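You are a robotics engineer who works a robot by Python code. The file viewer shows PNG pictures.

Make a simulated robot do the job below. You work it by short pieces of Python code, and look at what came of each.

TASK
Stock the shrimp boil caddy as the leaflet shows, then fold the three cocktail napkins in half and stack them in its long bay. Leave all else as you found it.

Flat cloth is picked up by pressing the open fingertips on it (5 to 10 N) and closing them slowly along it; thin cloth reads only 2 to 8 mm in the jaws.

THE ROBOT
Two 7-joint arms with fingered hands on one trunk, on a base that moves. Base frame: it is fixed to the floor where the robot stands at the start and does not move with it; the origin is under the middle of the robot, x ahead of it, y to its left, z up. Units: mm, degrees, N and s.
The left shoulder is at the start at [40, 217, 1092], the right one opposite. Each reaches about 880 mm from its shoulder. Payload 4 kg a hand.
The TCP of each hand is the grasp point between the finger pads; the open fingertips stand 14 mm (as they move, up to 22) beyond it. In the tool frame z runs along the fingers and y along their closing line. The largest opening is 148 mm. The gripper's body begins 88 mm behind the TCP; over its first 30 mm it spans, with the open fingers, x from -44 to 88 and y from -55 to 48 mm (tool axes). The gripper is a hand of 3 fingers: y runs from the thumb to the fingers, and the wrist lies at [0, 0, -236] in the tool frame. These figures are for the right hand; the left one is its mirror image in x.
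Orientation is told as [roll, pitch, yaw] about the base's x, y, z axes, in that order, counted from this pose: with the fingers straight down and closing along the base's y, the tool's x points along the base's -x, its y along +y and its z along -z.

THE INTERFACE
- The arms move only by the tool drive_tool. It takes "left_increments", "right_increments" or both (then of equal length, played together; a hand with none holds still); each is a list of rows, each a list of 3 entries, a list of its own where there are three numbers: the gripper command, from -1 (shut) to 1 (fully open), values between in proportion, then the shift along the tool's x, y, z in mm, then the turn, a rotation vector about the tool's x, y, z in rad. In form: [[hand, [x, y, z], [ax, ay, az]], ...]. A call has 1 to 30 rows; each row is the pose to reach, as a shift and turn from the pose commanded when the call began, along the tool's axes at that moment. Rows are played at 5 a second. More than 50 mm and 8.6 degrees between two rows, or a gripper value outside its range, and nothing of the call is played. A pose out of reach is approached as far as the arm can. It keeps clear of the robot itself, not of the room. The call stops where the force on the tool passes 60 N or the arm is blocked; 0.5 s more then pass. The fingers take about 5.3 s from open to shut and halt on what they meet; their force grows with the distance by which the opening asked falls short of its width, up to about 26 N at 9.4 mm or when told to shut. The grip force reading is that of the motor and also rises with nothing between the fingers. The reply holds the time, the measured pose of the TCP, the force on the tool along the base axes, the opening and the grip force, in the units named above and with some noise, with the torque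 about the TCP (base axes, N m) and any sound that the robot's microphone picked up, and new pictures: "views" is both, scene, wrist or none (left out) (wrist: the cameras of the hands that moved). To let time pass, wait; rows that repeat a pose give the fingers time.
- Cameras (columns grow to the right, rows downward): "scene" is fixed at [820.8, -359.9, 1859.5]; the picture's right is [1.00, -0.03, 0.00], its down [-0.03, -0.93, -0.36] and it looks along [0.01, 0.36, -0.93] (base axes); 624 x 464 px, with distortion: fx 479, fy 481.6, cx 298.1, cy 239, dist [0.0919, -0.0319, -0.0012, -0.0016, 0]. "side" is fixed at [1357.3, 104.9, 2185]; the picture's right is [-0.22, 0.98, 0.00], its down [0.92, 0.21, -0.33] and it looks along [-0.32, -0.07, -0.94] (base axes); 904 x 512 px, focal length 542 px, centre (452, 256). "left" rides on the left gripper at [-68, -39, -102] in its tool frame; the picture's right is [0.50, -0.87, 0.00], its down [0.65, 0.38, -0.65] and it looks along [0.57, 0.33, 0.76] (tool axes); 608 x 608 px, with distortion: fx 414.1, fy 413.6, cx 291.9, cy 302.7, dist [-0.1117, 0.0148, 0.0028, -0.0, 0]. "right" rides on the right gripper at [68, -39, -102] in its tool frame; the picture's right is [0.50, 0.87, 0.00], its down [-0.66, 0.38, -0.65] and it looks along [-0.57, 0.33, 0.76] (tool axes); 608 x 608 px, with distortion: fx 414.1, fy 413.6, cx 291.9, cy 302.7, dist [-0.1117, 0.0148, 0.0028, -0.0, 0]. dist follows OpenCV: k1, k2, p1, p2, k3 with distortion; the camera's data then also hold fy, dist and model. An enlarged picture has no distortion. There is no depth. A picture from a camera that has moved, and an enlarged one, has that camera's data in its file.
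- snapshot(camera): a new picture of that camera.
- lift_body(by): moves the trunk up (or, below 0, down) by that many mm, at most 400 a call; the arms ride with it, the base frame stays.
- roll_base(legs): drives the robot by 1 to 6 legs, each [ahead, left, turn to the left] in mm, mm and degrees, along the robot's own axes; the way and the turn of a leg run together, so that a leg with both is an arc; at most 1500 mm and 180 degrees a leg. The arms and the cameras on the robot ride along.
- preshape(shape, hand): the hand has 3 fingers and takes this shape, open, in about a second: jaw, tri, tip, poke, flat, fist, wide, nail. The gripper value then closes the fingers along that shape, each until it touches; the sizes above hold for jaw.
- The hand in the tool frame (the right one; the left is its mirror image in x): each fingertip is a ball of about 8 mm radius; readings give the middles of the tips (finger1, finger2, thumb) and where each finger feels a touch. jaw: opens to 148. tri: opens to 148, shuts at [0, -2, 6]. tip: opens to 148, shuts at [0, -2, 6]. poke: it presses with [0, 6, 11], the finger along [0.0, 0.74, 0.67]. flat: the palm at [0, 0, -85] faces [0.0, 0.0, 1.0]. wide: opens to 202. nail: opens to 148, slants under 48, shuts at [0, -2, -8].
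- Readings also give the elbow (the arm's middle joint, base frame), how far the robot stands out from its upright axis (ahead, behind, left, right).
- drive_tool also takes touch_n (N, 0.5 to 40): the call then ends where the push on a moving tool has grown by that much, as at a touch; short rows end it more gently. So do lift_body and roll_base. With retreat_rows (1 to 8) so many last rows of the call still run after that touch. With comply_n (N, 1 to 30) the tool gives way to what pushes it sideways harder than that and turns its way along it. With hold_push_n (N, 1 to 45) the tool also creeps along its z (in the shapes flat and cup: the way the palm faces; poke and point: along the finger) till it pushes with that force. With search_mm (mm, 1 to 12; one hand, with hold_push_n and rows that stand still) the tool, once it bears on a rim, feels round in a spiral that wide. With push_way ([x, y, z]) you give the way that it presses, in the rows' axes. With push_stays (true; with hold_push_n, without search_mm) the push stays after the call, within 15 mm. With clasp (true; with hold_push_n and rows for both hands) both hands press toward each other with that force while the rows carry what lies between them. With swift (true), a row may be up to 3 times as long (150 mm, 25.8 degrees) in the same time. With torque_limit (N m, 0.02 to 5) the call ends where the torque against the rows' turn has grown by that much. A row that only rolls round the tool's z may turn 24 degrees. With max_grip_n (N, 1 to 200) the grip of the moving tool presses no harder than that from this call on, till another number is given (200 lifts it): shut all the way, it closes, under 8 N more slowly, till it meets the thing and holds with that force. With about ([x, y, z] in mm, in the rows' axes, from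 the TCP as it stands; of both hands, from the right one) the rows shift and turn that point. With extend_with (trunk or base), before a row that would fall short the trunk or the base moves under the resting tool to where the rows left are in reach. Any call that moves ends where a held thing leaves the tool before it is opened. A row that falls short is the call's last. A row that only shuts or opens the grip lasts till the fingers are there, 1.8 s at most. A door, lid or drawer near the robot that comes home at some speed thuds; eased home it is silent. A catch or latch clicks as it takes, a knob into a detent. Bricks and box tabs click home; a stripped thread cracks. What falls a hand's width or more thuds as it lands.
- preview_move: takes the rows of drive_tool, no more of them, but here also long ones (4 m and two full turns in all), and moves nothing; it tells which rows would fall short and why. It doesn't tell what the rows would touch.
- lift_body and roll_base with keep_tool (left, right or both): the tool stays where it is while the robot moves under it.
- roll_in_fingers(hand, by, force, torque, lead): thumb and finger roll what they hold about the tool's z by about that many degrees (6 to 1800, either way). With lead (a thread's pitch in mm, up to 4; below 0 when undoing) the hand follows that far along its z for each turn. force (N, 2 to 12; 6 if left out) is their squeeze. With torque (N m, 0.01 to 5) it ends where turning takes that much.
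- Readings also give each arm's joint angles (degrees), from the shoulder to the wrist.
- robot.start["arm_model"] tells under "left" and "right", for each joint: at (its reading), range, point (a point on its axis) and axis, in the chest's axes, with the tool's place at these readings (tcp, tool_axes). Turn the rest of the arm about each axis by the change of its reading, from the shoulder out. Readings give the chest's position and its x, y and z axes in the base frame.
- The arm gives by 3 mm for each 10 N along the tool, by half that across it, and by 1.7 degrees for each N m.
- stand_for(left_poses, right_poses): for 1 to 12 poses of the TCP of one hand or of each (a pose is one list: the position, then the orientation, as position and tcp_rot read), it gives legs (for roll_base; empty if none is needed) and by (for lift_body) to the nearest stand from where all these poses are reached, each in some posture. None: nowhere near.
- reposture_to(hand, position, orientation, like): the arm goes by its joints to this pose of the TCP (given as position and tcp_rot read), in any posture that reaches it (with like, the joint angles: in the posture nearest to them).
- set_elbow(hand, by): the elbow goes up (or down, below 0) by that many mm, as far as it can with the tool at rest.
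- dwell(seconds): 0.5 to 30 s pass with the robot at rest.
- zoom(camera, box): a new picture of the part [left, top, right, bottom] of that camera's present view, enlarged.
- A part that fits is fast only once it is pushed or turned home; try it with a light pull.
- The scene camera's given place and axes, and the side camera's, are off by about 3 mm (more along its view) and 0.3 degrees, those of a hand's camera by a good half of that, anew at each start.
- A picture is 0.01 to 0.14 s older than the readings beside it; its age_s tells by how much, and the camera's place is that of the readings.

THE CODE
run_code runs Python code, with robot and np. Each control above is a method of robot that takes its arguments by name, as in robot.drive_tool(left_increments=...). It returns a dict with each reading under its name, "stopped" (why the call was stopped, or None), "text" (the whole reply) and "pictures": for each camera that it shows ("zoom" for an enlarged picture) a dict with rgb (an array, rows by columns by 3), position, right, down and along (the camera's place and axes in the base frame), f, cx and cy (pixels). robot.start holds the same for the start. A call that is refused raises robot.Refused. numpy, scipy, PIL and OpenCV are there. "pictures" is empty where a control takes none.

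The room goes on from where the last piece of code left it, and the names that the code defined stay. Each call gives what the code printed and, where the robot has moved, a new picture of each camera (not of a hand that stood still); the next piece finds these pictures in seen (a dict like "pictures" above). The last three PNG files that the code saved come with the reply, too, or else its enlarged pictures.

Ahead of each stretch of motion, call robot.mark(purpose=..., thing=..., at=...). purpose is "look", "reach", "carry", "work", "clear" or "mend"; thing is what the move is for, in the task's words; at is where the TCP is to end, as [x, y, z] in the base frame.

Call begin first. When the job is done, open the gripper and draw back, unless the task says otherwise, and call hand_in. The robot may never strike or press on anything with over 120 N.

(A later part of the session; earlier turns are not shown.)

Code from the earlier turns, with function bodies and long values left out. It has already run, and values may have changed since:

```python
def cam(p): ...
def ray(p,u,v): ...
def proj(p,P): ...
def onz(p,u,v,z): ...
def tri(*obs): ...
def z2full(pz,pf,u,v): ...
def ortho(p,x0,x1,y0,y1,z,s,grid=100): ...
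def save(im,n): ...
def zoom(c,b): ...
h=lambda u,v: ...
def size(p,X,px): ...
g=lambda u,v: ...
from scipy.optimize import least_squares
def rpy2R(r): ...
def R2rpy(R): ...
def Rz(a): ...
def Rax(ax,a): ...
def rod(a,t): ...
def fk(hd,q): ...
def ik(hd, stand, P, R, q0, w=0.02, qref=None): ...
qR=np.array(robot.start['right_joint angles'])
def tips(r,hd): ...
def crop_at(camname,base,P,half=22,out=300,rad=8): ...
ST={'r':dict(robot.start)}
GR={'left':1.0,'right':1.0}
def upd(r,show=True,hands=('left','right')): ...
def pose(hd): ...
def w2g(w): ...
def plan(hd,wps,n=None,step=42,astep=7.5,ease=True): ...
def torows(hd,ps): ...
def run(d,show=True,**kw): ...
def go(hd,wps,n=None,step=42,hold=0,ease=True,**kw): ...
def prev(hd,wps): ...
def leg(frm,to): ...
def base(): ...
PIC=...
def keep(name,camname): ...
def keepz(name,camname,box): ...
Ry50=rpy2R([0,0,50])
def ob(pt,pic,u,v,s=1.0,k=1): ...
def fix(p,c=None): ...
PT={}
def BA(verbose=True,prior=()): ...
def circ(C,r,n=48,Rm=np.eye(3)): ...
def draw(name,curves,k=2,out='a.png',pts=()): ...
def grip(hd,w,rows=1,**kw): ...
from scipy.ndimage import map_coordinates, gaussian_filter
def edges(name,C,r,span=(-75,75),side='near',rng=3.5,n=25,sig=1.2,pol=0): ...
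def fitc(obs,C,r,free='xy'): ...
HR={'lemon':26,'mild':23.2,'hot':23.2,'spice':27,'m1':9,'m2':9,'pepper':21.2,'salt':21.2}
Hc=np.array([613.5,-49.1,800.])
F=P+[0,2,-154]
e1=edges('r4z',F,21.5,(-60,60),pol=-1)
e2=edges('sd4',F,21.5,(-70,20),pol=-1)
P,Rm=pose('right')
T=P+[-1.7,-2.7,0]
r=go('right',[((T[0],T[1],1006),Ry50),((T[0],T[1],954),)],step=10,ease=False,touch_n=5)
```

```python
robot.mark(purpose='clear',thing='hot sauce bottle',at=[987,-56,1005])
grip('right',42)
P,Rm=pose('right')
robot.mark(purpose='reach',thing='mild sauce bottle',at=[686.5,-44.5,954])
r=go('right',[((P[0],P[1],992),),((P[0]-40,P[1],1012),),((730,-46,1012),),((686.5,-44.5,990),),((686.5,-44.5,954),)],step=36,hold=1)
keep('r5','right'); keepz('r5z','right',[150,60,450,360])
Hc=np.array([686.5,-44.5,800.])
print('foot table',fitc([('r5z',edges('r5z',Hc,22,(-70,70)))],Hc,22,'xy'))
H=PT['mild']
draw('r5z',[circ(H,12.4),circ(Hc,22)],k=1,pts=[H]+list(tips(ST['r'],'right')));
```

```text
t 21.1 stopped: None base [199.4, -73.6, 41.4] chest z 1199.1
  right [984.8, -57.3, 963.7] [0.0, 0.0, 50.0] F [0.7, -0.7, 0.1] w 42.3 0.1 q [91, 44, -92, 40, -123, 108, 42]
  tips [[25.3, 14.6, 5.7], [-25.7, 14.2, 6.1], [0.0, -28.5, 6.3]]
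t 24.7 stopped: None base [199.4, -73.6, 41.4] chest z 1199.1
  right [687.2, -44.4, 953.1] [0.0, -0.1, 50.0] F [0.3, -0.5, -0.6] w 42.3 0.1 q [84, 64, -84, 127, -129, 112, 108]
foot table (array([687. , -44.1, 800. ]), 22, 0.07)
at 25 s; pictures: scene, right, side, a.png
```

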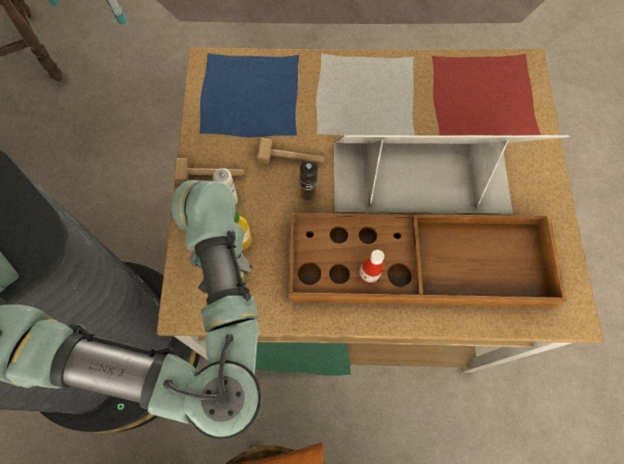

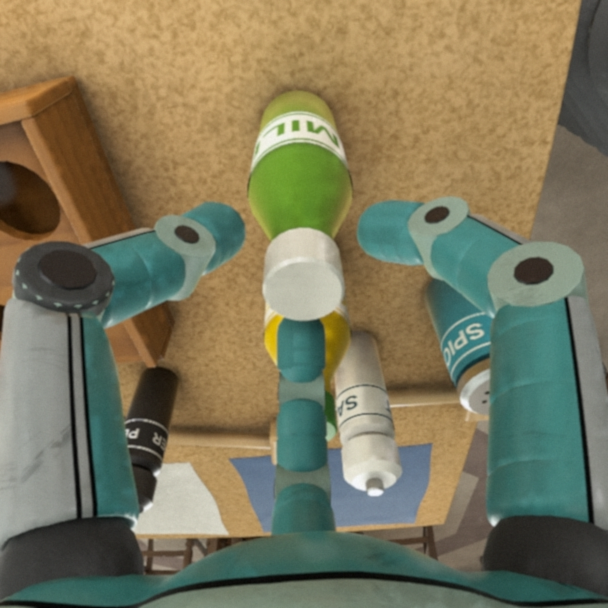

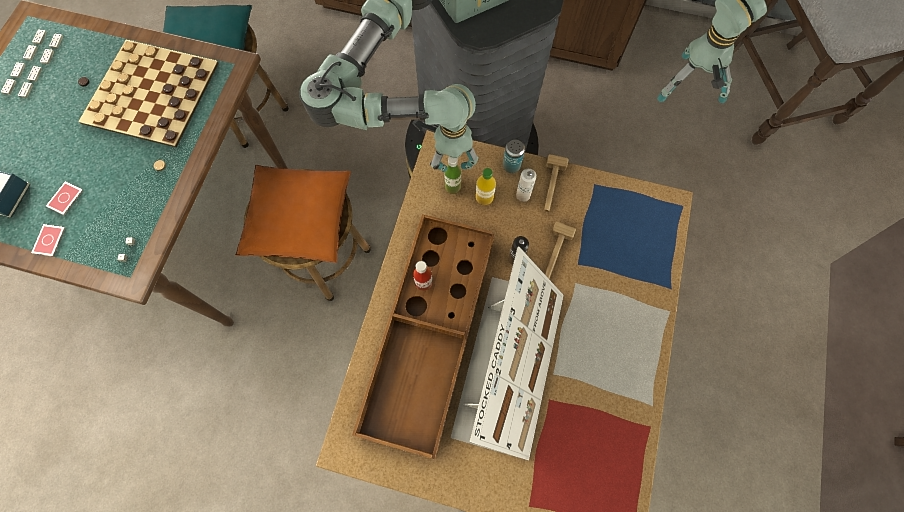

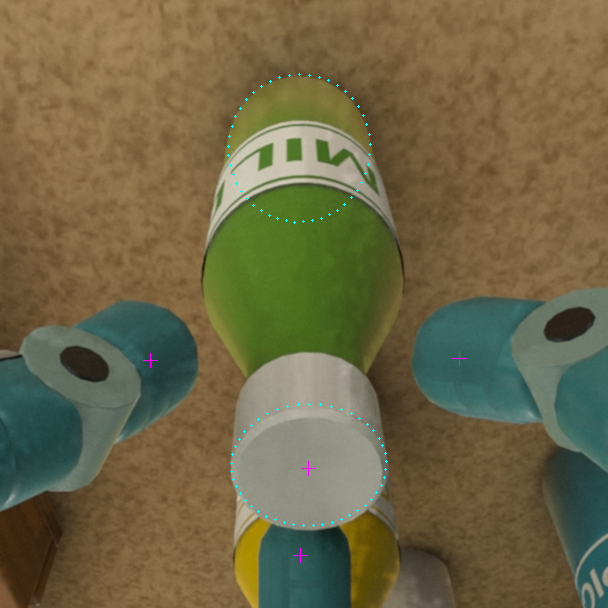

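```python
def measure(k,drop,rad,tag,sdspan=(-70,20),pol=-1,guess=(0,1.5),hspan=(-70,70),box=[170,0,450,280]):
    P,Rm=pose('right'); keepz(tag,'right',box); Hh=PT['H'+k]
    u,v=proj(fix(PIC['sd0']),Hh)[0]; keepz(tag+'s','side',[int(u-60),int(v-42),int(u+60),int(v+26)])
    F=P+[guess[0],guess[1],-drop]
    hw=fitc([(tag,edges(tag,Hh,HR[k],hspan,pol=1,rng=2.5))],Hh,HR[k]); fw=fitc([(tag,edges(tag,F,rad,(-60,60),pol=pol))],F,rad)
    hs=fitc([(tag+'s',edges(tag+'s',Hh,HR[k],sdspan,pol=1,rng=2))],Hh,HR[k]); fs=fitc([(tag+'s',edges(tag+'s',F,rad,sdspan,pol=pol))],F,rad)
    print('tcp',P,'wrist hole',hw,'foot',fw,'move',(hw[0]-fw[0])[:2]); print('side hole',hs,'foot',fs,'move',(hs[0]-fs[0])[:2])
    draw(tag,[circ(hw[0],HR[k]),circ(fw[0],rad)],1.5,'a.png'); draw(tag+'s',[circ(hs[0],HR[k]),circ(fs[0],rad)],1,'b.png')
    return (hw[0]-fw[0])[:2],(hs[0]-fs[0])[:2]
r=grip('right',0,1)
if 18<r['right_grip_width']<28:
    z0=pose('right')[0][2]
    robot.mark(purpose='carry',thing='mild sauce bottle',at=[920.5,-54,962])
    r=go('right',[((689,-45,985),),((730,-48,1028),),((860,-53,1030),),((920.3,-54,1013),)],step=38,hold=1)
    mv=measure('mild',z0-800,22,'r6')
```

```text
t 26.3 stopped: None base [199.4, -73.6, 41.4] chest z 1199.1
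  right [687.3, -44.4, 952.6] [0.0, -0.1, 50.0] F [0.0, -0.4, -0.1] w 21.2 18.0 q [84, 64, -84, 127, -129, 112, 108]
   right_touch [[10.2, 5.6, 6.2], [-10.1, 4.6, 4.8], [0.3, -13.9, 5.5]]
  tips [[13.6, 7.5, 5.6], [-15.6, 8.2, 5.6], [-0.1, -17.8, 5.7]]
t 29.3 stopped: None base [199.4, -73.6, 41.4] chest z 1199.1
  right [920.6, -54.1, 1013.2] [0.0, -0.1, 50.0] F [0.3, -0.3, -1.8] w 21.4 26.2 q [96, 55, -91, 69, -127, 117, 57]
   right_touch [[10.3, 6.5, 4.7], [-10.2, 6.0, 5.6], [0.0, -13.0, 5.8]]
tcp [ 920.6  -54.1 1013.2] wrist hole (array([920.4, -51.6, 842.1]), 23.2, 0.09) foot (array([921.6, -52.8, 860.6]), 22, 0.06) move [-1.2  1.2]
side hole (array([920.7, -51.4, 842.1]), 23.2, 0.32) foot (array([920.9, -54.3, 860.6]), 22, 0.15) move [-0.3  2.8]
at 29 s; pictures: scene, right, side, a.png, b.png
```

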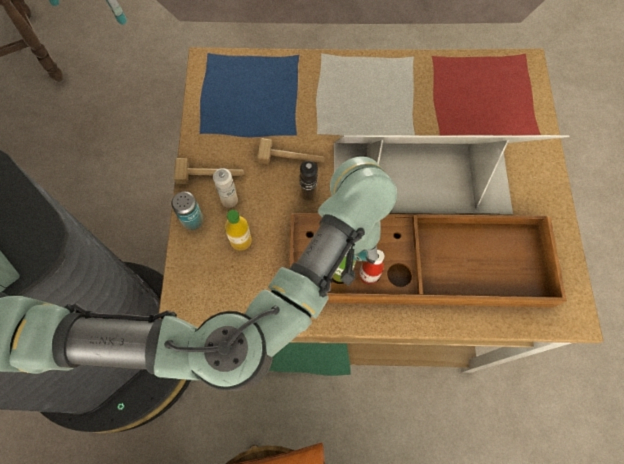

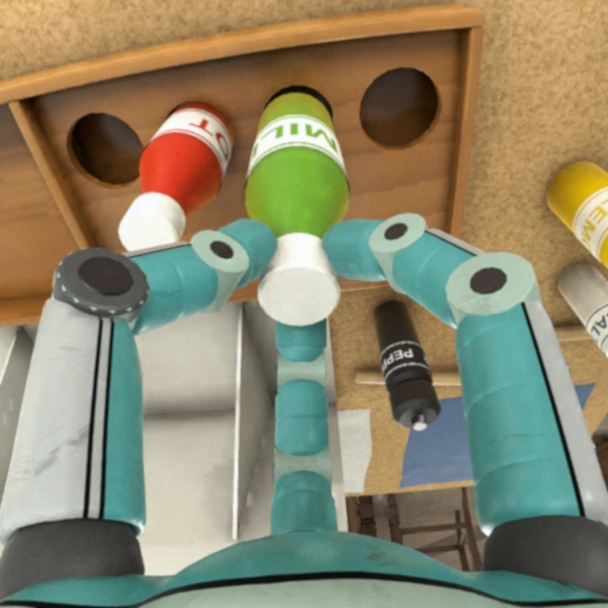

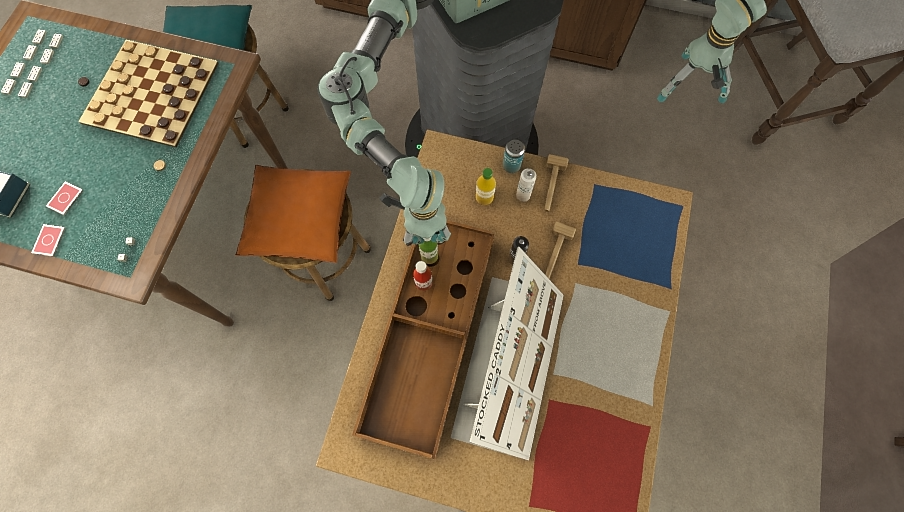

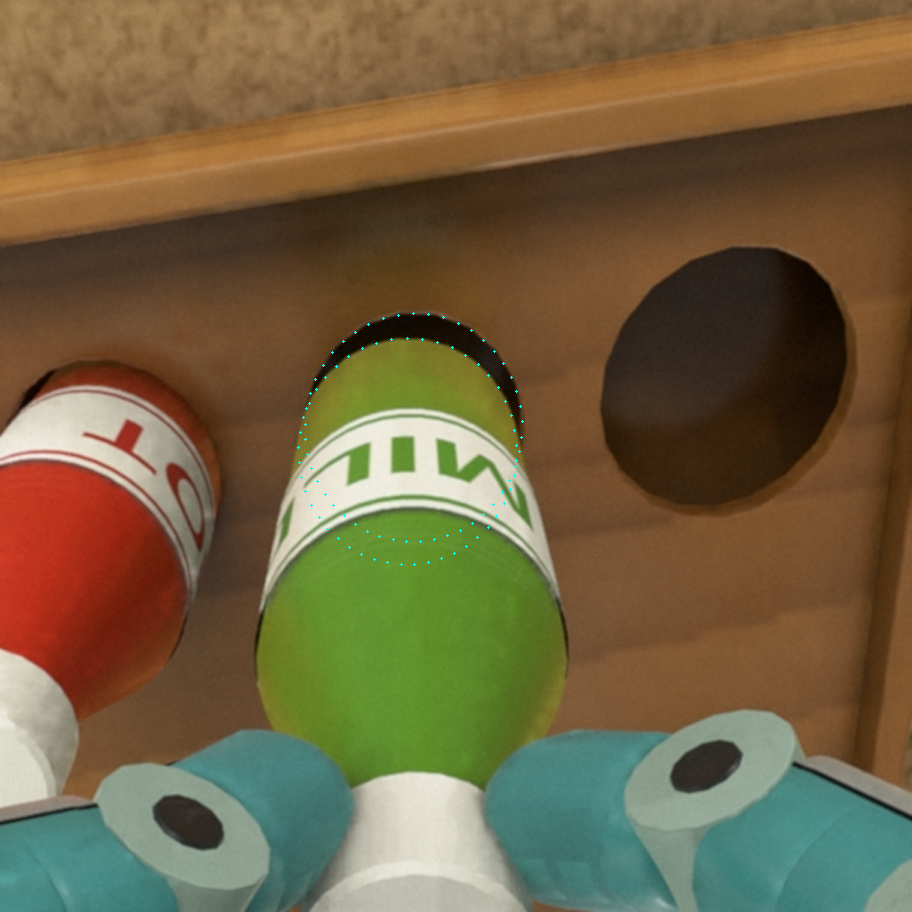

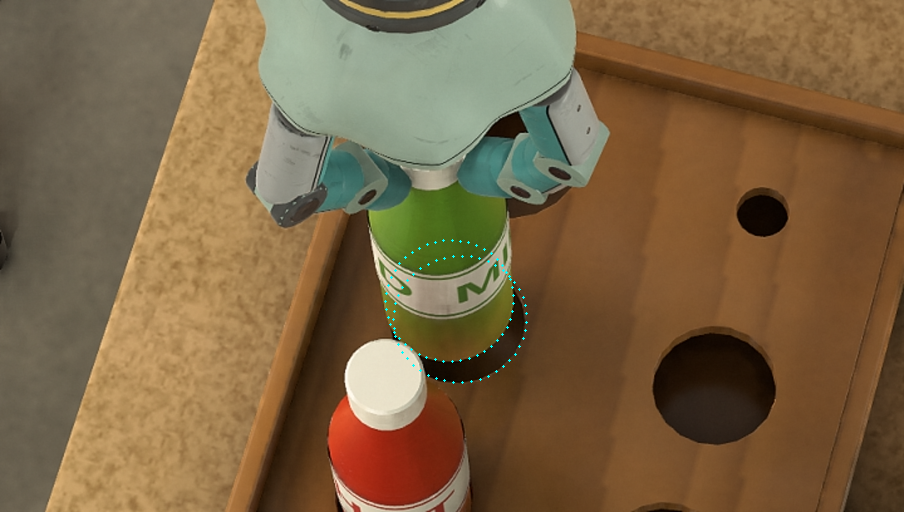

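```python
def insert(mv,zseat,dz0=8,step=10,tn=5):
    P,Rm=pose('right'); T=P+[mv[0],mv[1],0]
    r=go('right',[((T[0],T[1],P[2]-dz0),),((T[0],T[1],zseat-6),)],step=step,ease=False,touch_n=tn)
    ok=abs(r['right_position'][2]-zseat)<3.5; print('seated',ok,r['right_position'][2]-zseat); return ok
if insert((-0.9,1.4),z0+9.3):
    robot.mark(purpose='clear',thing='mild sauce bottle',at=[920,-52,1005])
    grip('right',42)
    P,Rm=pose('right')
    robot.mark(purpose='reach',thing='lemon bottle',at=[698.2,49,944])
    r=go('right',[((P[0],P[1],990),),((P[0]-40,P[1]+15,1008),),((735,36,1005),),((698.2,49,980),),((698.2,49,944),)],step=36,hold=1)
    keepz('r7z','right',[150,60,450,360])
    Hc=np.array([698.2,49,800.])
    print('foot table',fitc([('r7z',edges('r7z',Hc,25,(-70,70)))],Hc,25,'xyr'))
    H=PT['lemon']
    draw('r7z',[circ(H,12.4),circ(Hc,25)],k=1,pts=[H]+list(tips(ST['r'],'right')));
```

```text
t 32.4 stopped: stopped in row 6 (right hand): the force on the tool changed by as much as was asked; the commanded pose now lies on the row's line, as far along as the tool got base [199.4, -73.6, 41.4] chest z 1199.1
  right [919.1, -51.4, 961.7] [0.0, 0.0, 50.0] F [0.1, -0.9, 1.0] w 22.1 26.3 q [90, 55, -89, 70, -126, 110, 61]
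   right_touch [[10.4, 6.9, 4.8], [-10.2, 6.6, 5.2], [0.0, -13.3, 5.4]]
seated True -0.1999999999999318
t 33.6 stopped: None base [199.4, -73.6, 41.4] chest z 1199.1
  right [918.6, -52.1, 962.0] [0.0, -0.1, 50.0] F [0.5, -0.6, -0.4] w 42.6 0.1 q [90, 55, -89, 70, -126, 110, 61]
  tips [[24.9, 14.3, 6.1], [-24.2, 14.6, 5.2], [0.1, -27.9, 6.3]]
t 36.8 stopped: None base [199.4, -73.6, 41.4] chest z 1199.1
  right [698.0, 49.0, 943.7] [0.0, -0.1, 50.0] F [0.2, -0.6, 0.6] w 43.5 0.1 q [82, 48, -82, 113, -133, 115, 107]
foot table (array([698.1,  49.6, 800. ]), np.float64(25.34), 0.05)
at 37 s; pictures: scene, right, side, a.png
```

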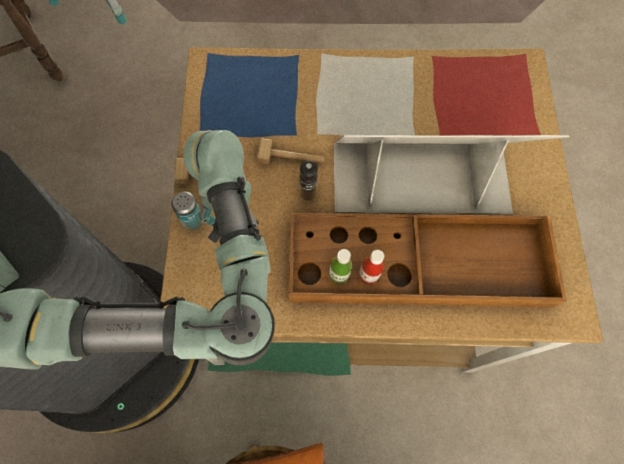

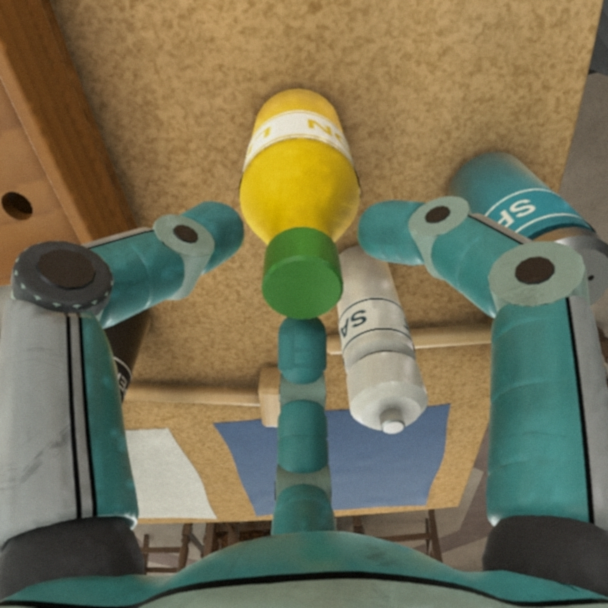

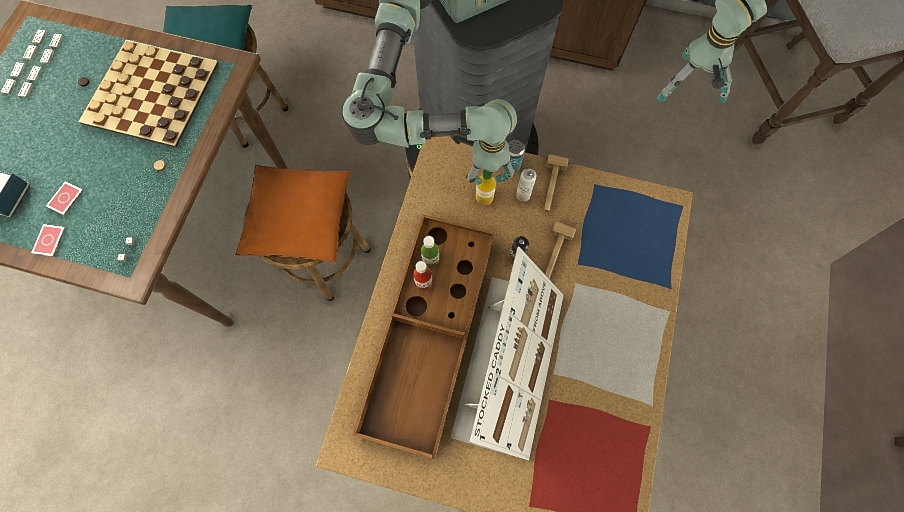

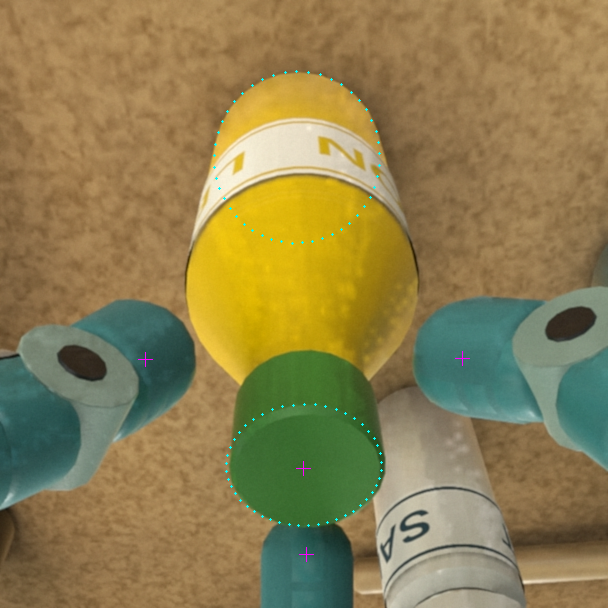

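```python
r=grip('right',0,1)
if 18<r['right_grip_width']<28:
    z0=pose('right')[0][2]
    robot.mark(purpose='carry',thing='lemon bottle',at=[854.3,-49.5,953])
    r=go('right',[((700,48,978),),((730,28,1018),),((820,-30,1021),),((854.3,-49.8,1004),)],step=38,hold=1)
    mv=measure('lemon',z0-800,25,'r8',sdspan=(30,100))
```

```text
t 38.6 stopped: None base [199.4, -73.6, 41.4] chest z 1199.1
  right [698.6, 48.4, 942.5] [-0.1, 0.0, 50.0] F [0.6, -0.4, 0.1] w 20.7 18.7 q [82, 48, -82, 113, -133, 115, 107]
   right_touch [[10.2, 6.4, 4.9], [-10.3, 7.0, 4.6], [0.6, -12.2, 5.3]]
  tips [[14.4, 8.4, 4.9], [-15.3, 9.0, 4.9], [-0.3, -16.8, 4.9]]
t 41.4 stopped: None base [199.4, -73.6, 41.4] chest z 1199.1
  right [854.6, -49.2, 1004.7] [0.0, -0.1, 50.0] F [0.1, -0.3, -2.1] w 21.2 26.1 q [94, 60, -88, 89, -128, 118, 71]
   right_touch [[10.3, 5.7, 4.8], [-11.7, 7.2, 4.7], [0.0, -12.2, 5.0]]
tcp [ 854.6  -49.2 1004.7] wrist hole (array([854.4, -48.9, 842.1]), 26, 0.08) foot (array([856.2, -45.9, 862.2]), 25, 0.04) move [-1.8 -3. ]
side hole (array([854.6, -48.7, 842.1]), 26, 0.14) foot (array([855. , -47.2, 862.2]), 25, 0.1) move [-0.4 -1.5]
at 41 s; pictures: scene, right, side, a.png, b.png
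```

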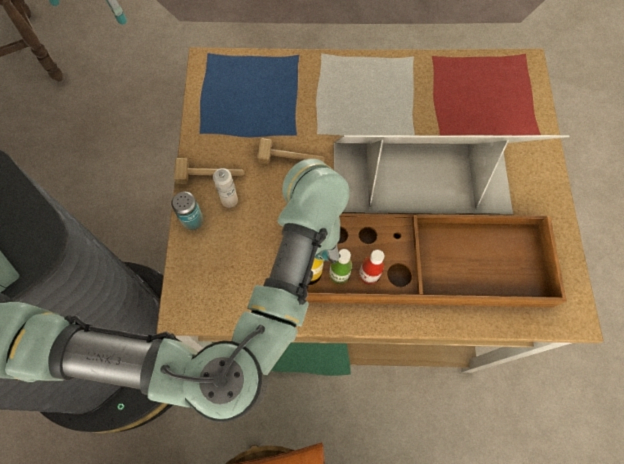

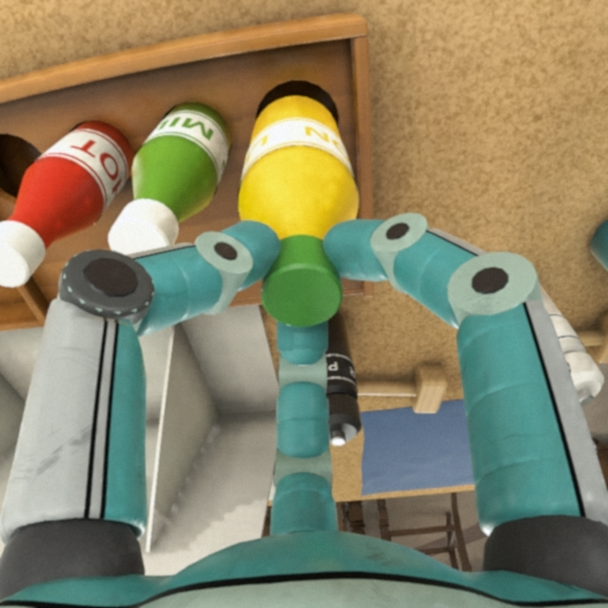

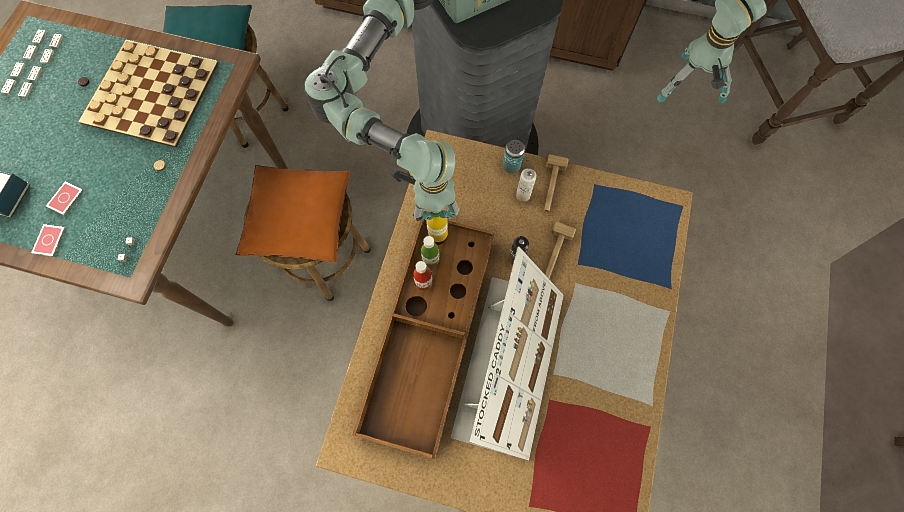

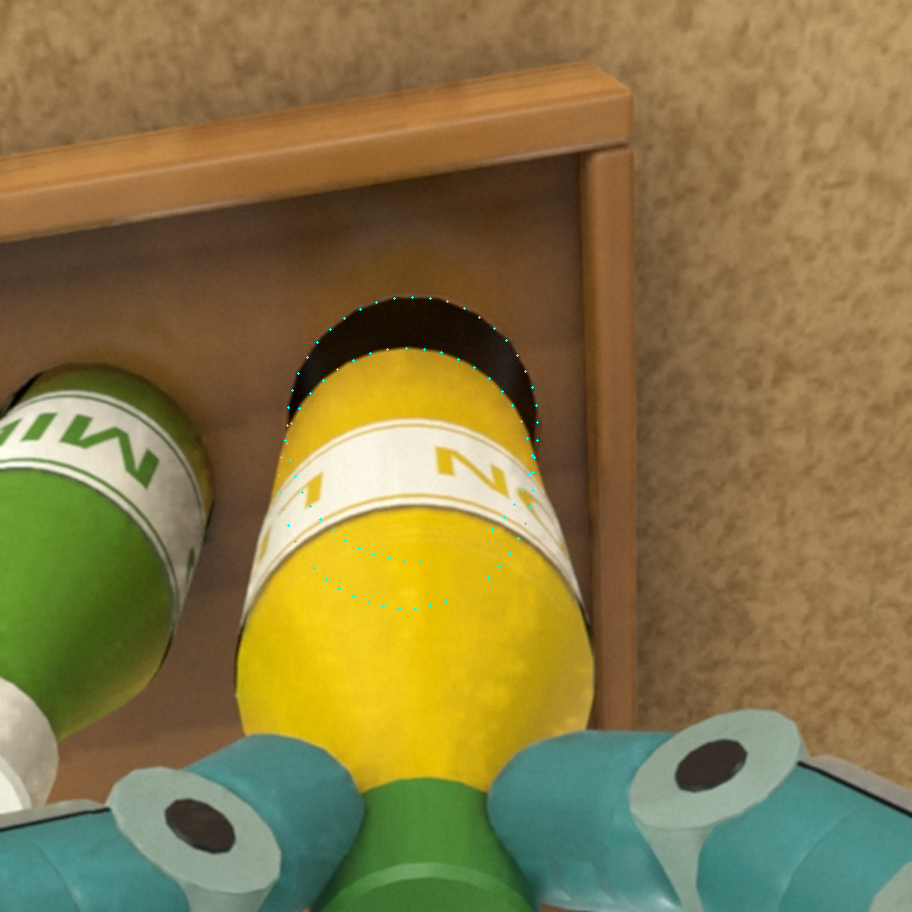

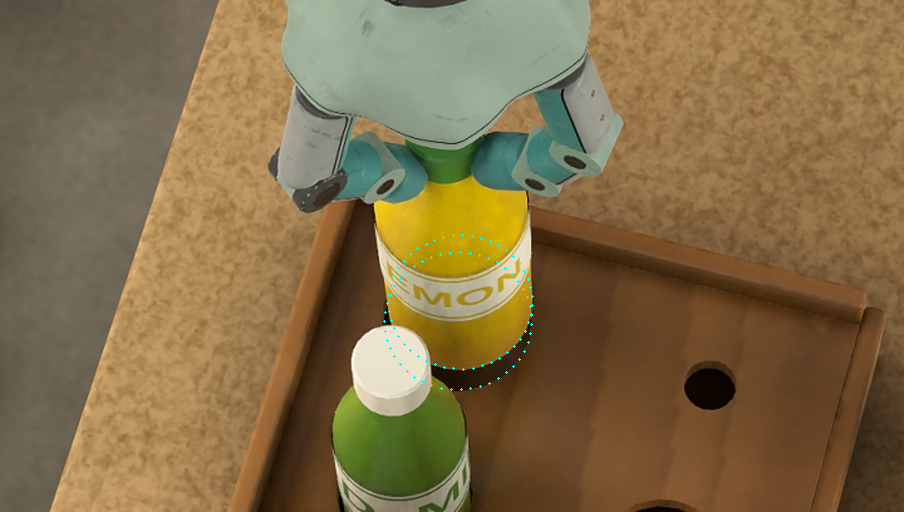

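```python
if insert((-1.4,-2.4),z0+9.3):
    robot.mark(purpose='clear',thing='lemon bottle',at=[854,-51,995])
    grip('right',42)
    P,Rm=pose('right'); Ry59=rpy2R([0,0,59])
    robot.mark(purpose='reach',thing='spice shaker',at=[582.6,104.6,891])
    r=go('right',[((P[0],P[1],982),),((P[0]-40,P[1]+15,998),None,72),((620,80,975),Ry59,72),((582.6,104.6,935),),((582.6,104.6,891),)],step=36,hold=1)
    keepz('r9z','right',[130,60,470,400])
    Hc=np.array([582.6,104.6,800.])
    print('foot table',fitc([('r9z',edges('r9z',Hc,26,(-70,70)))],Hc,26,'xyr'))
    H=PT['spice']
    draw('r9z',[circ(H,22),circ(Hc,26)],k=1,pts=[H]+list(tips(ST['r'],'right')));
```

```text
t 44.5 stopped: stopped in row 6 (right hand): the force on the tool changed by as much as was asked; the commanded pose now lies on the row's line, as far along as the tool got base [199.4, -73.6, 41.4] chest z 1199.0
  right [852.9, -51.5, 952.1] [0.0, 0.0, 50.0] F [0.3, -0.2, -0.9] w 21.4 26.1 q [86, 61, -86, 90, -128, 110, 75]
   right_touch [[10.2, 6.2, 5.1], [-11.2, 6.5, 4.9], [-0.3, -12.4, 5.5]]
seated True 0.3000000000000682
t 45.8 stopped: None base [199.4, -73.6, 41.4] chest z 1199.1
  right [852.5, -52.0, 951.9] [0.0, -0.1, 49.9] F [0.7, 0.0, 0.7] w 43.9 0.0 q [86, 61, -86, 90, -128, 110, 75]
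  tips [[25.5, 15.7, 6.0], [-24.7, 15.3, 5.3], [-0.4, -28.7, 5.2]]
t 49.6 stopped: None base [199.4, -73.6, 41.4] chest z 1199.1
  right [583.1, 104.0, 890.7] [-0.2, 0.1, 58.9] F [0.2, -0.4, 0.1] w 72.0 0.1 q [75, 33, -85, 120, -141, 115, 120]
foot table (array([582.5, 105.1, 800. ]), np.float64(26.39), 0.04)
at 50 s; pictures: scene, right, side, a.png
```

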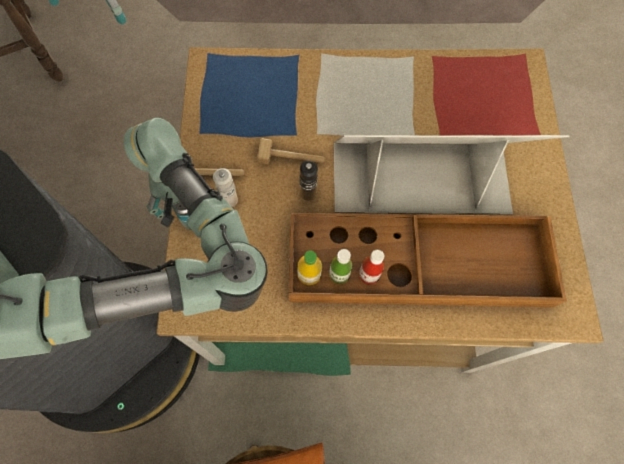

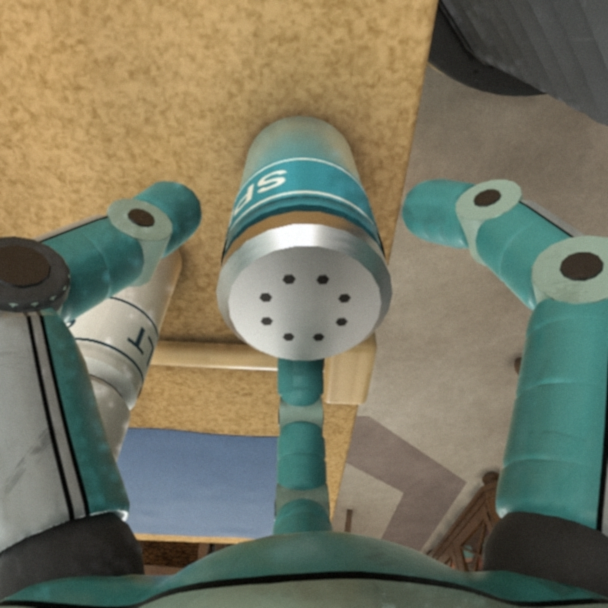

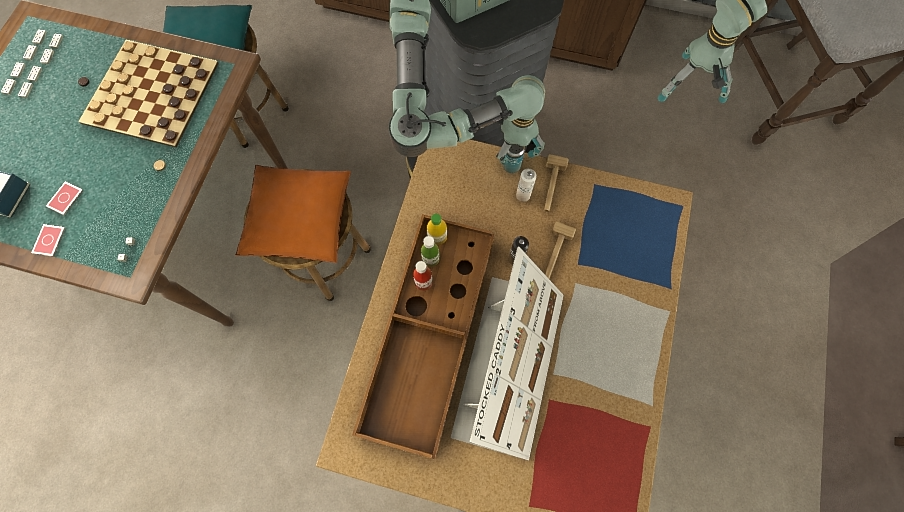

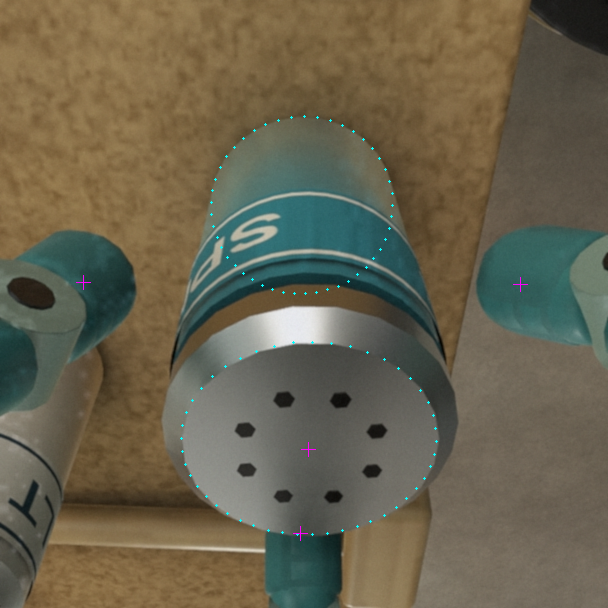

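```python
Sd=(208,0,70,1199)
for nm,P,yaw in [('mid',(925,35,968),87),('spiceH',(1052,-58,955),87),('spiceH',(1052,-58,895),87),('salt',(669,153,922),90),('saltH',(991,37,990),87),('pep',(860,167,922),30),('m2',(1057,34,1020),-2.6),('m2',(1057,34,960),-2.6)]:
    q,e,pts=ik('right',Sd,P,rpy2R([0,0,yaw]),qR); print(yaw,nm,q.round(0),round(e,1),pts[3].round(0))
r=grip('right',0,1)
if 44<r['right_grip_width']<56:
    z0=pose('right')[0][2]; Ry87=rpy2R([0,0,87])
    robot.mark(purpose='carry',thing='spice shaker',at=[1052,-58,900])
    r=go('right',[((586,101,925),),((640,72,966),),((760,45,970),),((925,35,970),Ry87)],step=38)
    r=upd(robot.roll_base(legs=[leg(base(),Sd)],keep_tool='right'))
```

```text
87 mid [  82.   99.  -83.   88. -123.  108.   28.] 0.0 [ 758. -189. 1207.]
87 spiceH [  87.   88.  -90.   38. -122.  107.  -11.] 0.1 [ 780. -123. 1198.]
87 spiceH [  72.   86.  -92.   35. -102.   93.   -7.] 0.1 [ 782. -112. 1181.]
90 salt [  83.   84.  -92.  135. -128.  101.   90.] 0.0 [ 785.  -99. 1190.]
87 saltH [  89.   91.  -84.   66. -131.  117.   10.] 0.0 [ 776. -140. 1203.]
30 pep [  82.   84.  -89.   95. -122.  100.  110.] 0.0 [ 785. -100. 1191.]
-2.6 m2 [ 103.   74.  -96.   27. -136.  119.   74.] 0.1 [ 789.  -41. 1227.]
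-2.6 m2 [  88.   76.  -89.   30. -125.  109.   81.] 0.1 [ 790.  -49. 1197.]
t 51.3 stopped: None base [199.4, -73.6, 41.4] chest z 1199.1
  right [583.3, 103.9, 890.1] [-0.2, 0.1, 58.9] F [0.3, 0.2, 0.3] w 48.5 26.1 q [75, 33, -85, 120, -141, 115, 120]
   right_touch [[23.7, 12.9, 4.9], [-22.6, 12.7, 4.7], [-0.3, -25.4, 5.0]]
  tips [[26.2, 15.0, 5.3], [-26.4, 14.8, 4.3], [0.0, -30.5, 4.9]]
t 55.0 stopped: None base [199.4, -73.6, 41.4] chest z 1199.1
  right [924.9, 36.7, 970.0] [0.2, 0.1, 87.2] F [0.5, -0.3, -1.9] w 48.8 26.4 q [93, 40, -94, 55, -122, 108, 23]
   right_touch [[23.7, 12.9, 5.0], [-21.3, 12.6, 5.6], [0.6, -26.4, 5.2]]
t 59.6 stopped: None base [208.3, -1.0, 69.7] chest z 1199.1
  left [149.3, 597.0, 1095.2] [0.0, 0.1, 70.0] F [0.0, 0.7, 0.4] w 147.9 0.0 q [104, 41, -89, 85, -125, 127, -90]
  right [925.9, 37.6, 968.9] [0.4, 0.0, 87.4] F [1.1, 0.5, -0.8] w 48.8 26.2 q [92, 99, -90, 90, -127, 112, 26]
   right_touch [[23.5, 12.1, 5.5], [-22.3, 11.9, 4.6], [-0.3, -25.7, 4.6]]
at 60 s; pictures: scene, right, left, side
```

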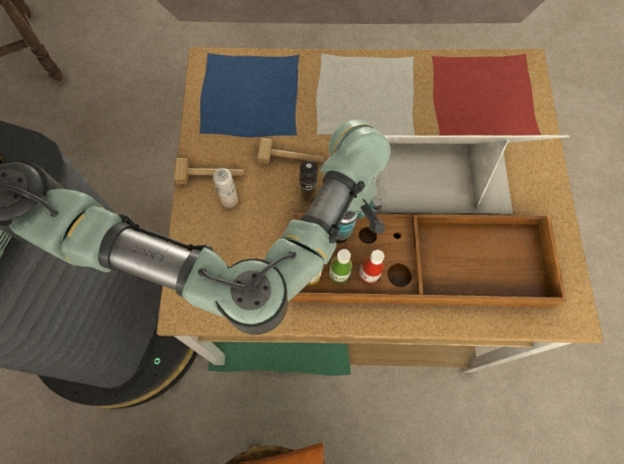

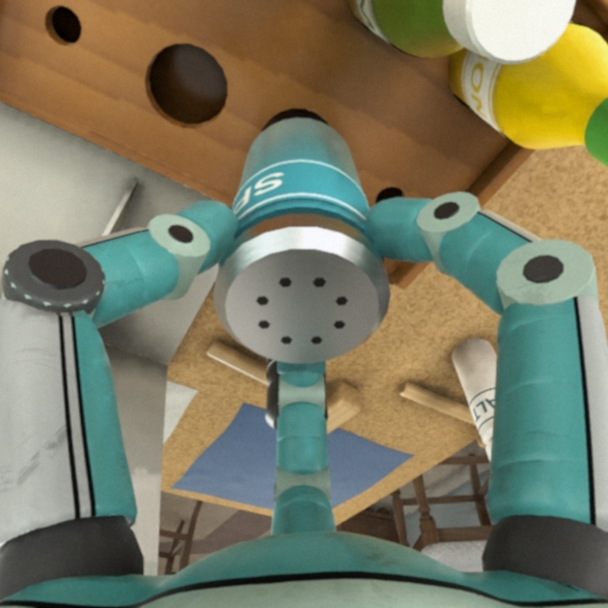

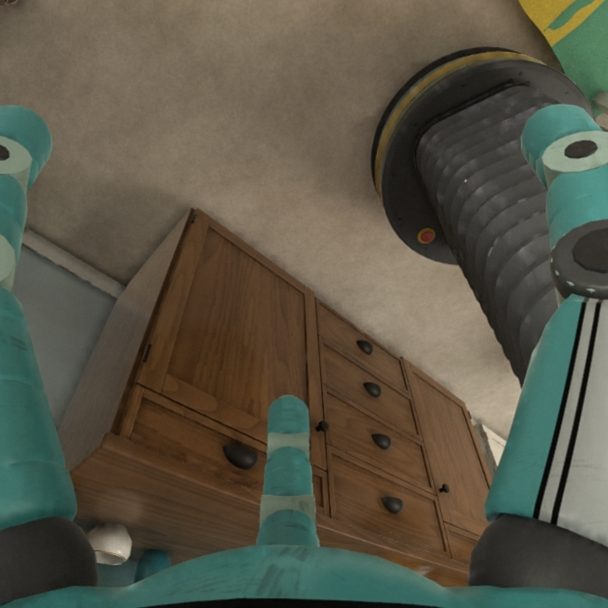

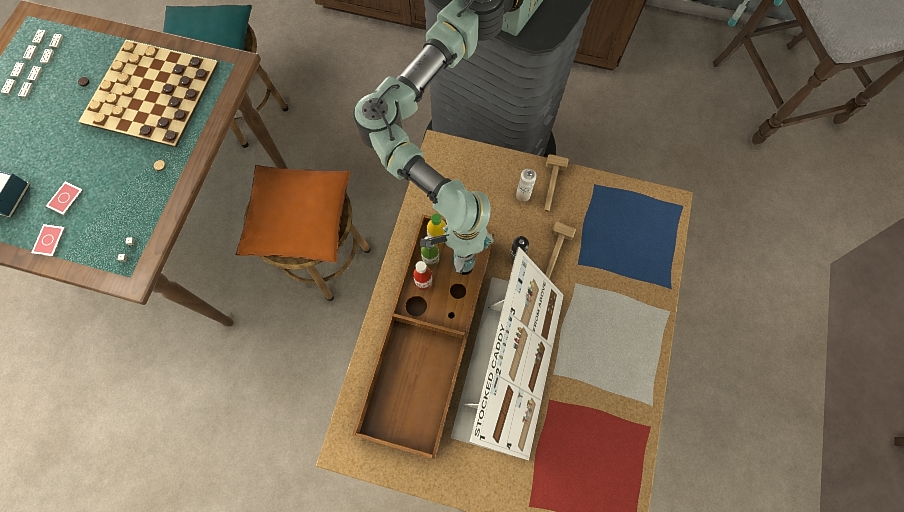

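```python
keepz('r10z','right',[20,0,260,240])
for k in ('salt','m2'): print(k,PT['H'+k],fitc([('r10z',edges('r10z',PT['H'+k],HR[k],(-85,85),pol=1,rng=2.5))],PT['H'+k],HR[k]))
r=go('right',[((1010,28,976),Ry87),((1050,-25,974),),((1052,-58.5,952),)],step=30,hold=1)
mv=measure('spice',z0-800,26,'r11',sdspan=(-60,60),box=[160,30,460,330])
```

```text
salt [991.2  36.8 842.1] (array([989.8,  36.4, 842.1]), 21.2, 0.1)
m2 [1057.1   33.8  842.1] (array([1056.1,   33.6,  842.1]), 9, 0.05)
t 62.6 stopped: None base [208.3, -1.1, 69.7] chest z 1199.1
  right [1052.0, -58.0, 952.6] [0.0, 0.0, 86.9] F [0.8, 0.7, -0.7] w 48.3 26.0 q [84, 90, -87, 43, -122, 107, -8]
   right_touch [[23.3, 13.3, 5.3], [-22.4, 12.3, 5.4], [1.1, -25.9, 4.5]]
tcp [1052.   -58.   952.6] wrist hole (array([1051.4,  -58.6,  842.1]), 27, 0.06) foot (array([1051. ,  -56.7,  862.5]), 26, 0.06) move [ 0.4 -1.9]
side hole (array([1053.4,  -58.4,  842.1]), 27, 0.09) foot (array([1052.7,  -58.3,  862.5]), 26, 0.09) move [ 0.7 -0.1]
at 63 s; pictures: scene, right, side, a.png, b.png
```

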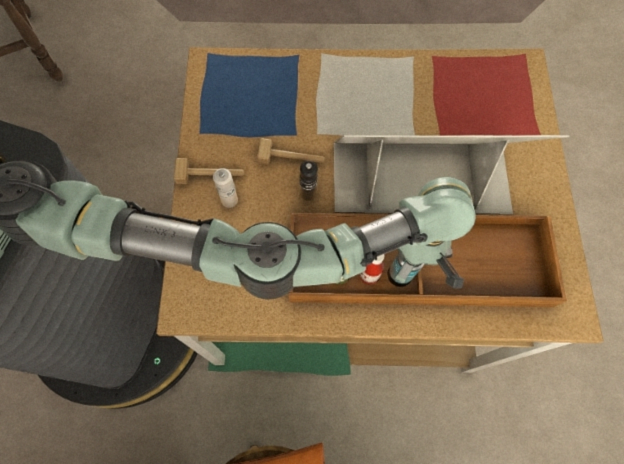

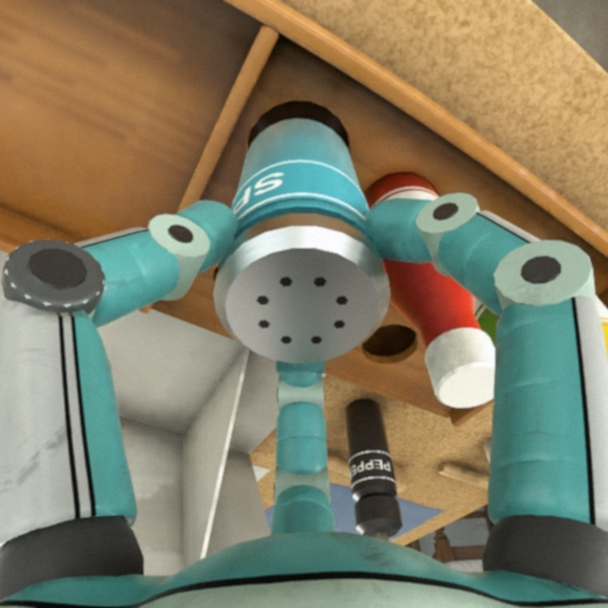

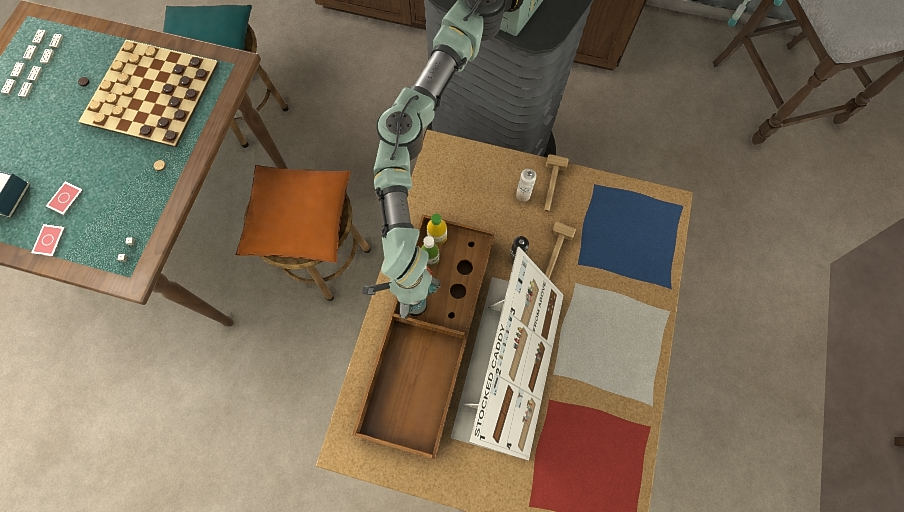

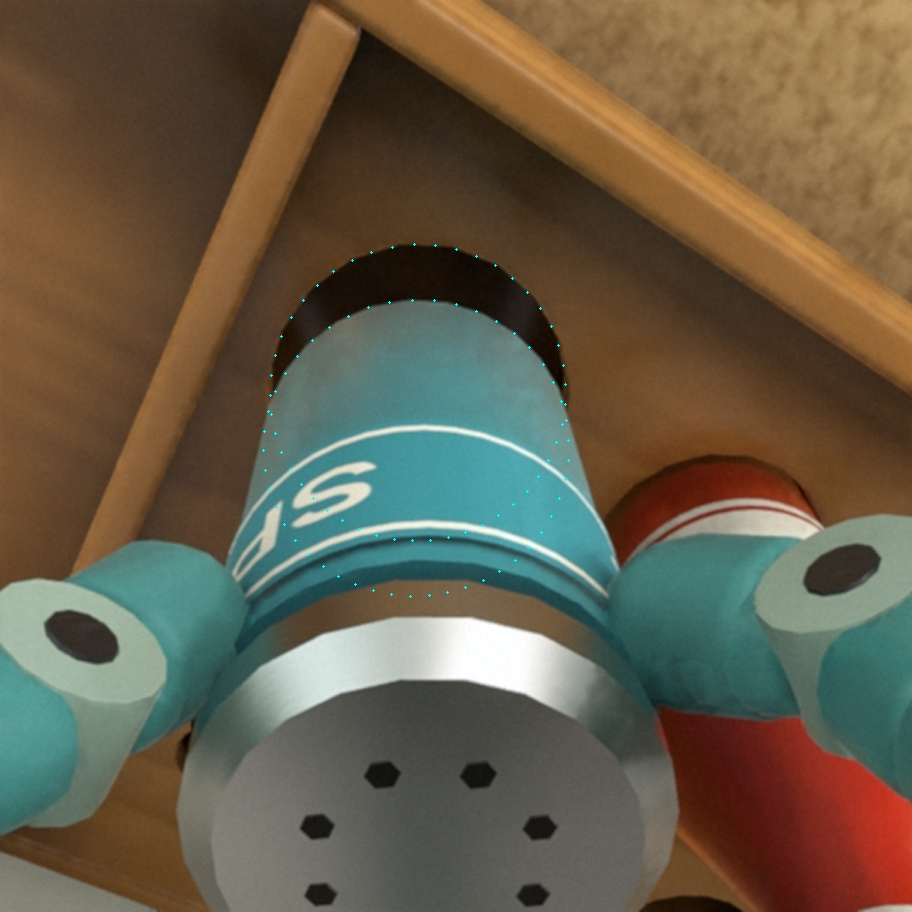

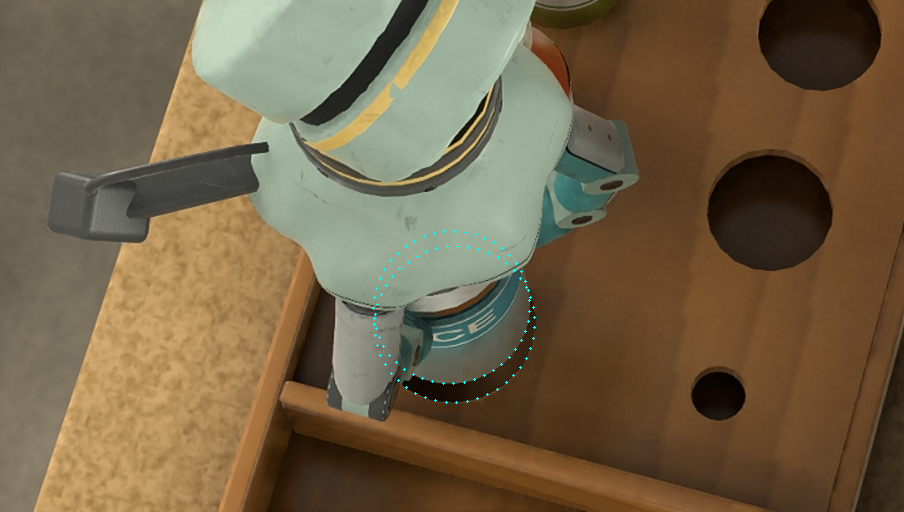

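```python
if insert((0.5,-1.0),z0+9.3):
    robot.mark(purpose='clear',thing='spice shaker',at=[1052,-58,995])
    grip('right',64)
    P,Rm=pose('right'); Ry60=rpy2R([0,0,60])
    robot.mark(purpose='reach',thing='salt mill',at=[669.2,153.6,914])
    r=go('right',[((P[0],P[1],950),),((P[0]-8,P[1]+20,992),),((985,10,1002),None,60),((720,130,990),Ry60),((669.2,153.6,958),)],step=38,hold=1)
    keepz('r12z','right',[130,60,470,400])
    Hc=np.array([669.2,153.6,800.])
    print('foot table',fitc([('r12z',edges('r12z',Hc,20,(-70,70)))],Hc,20,'xyr'))
    H=PT['salt']
    draw('r12z',[circ(H,6),circ(Hc,20)]+[circ([H[0],H[1],z],20) for z in (920,900)],k=2,pts=[H]);
```

```text
t 65.7 stopped: stopped in row 6 (right hand): the force on the tool changed by as much as was asked; the commanded pose now lies on the row's line, as far along as the tool got base [208.3, -1.1, 69.7] chest z 1199.1
  right [1052.1, -59.5, 899.6] [0.0, 0.1, 86.9] F [-0.3, 0.1, 1.3] w 48.3 25.9 q [75, 89, -93, 41, -104, 93, -4]
   right_touch [[23.4, 13.3, 4.7], [-22.4, 12.0, 4.4], [0.2, -26.2, 4.4]]
seated True 0.20000000000004547
t 66.8 stopped: None base [208.3, -1.1, 69.7] chest z 1199.1
  right [1051.9, -59.0, 899.6] [0.0, 0.0, 86.9] F [0.3, 0.2, 0.3] w 63.5 0.0 q [75, 89, -93, 41, -104, 93, -4]
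  tips [[35.9, 20.0, 6.4], [-33.9, 19.0, 5.2], [0.4, -40.9, 6.0]]
t 71.5 stopped: None base [208.3, -1.1, 69.7] chest z 1201.5
  right [668.8, 152.9, 957.8] [0.0, 0.0, 60.0] F [1.1, 0.3, -0.1] w 60.3 0.1 q [88, 84, -89, 137, -126, 108, 117]
foot table (array([669.5, 153.6, 800. ]), np.float64(20.22), 0.05)
at 72 s; pictures: scene, right, side, a.png
```

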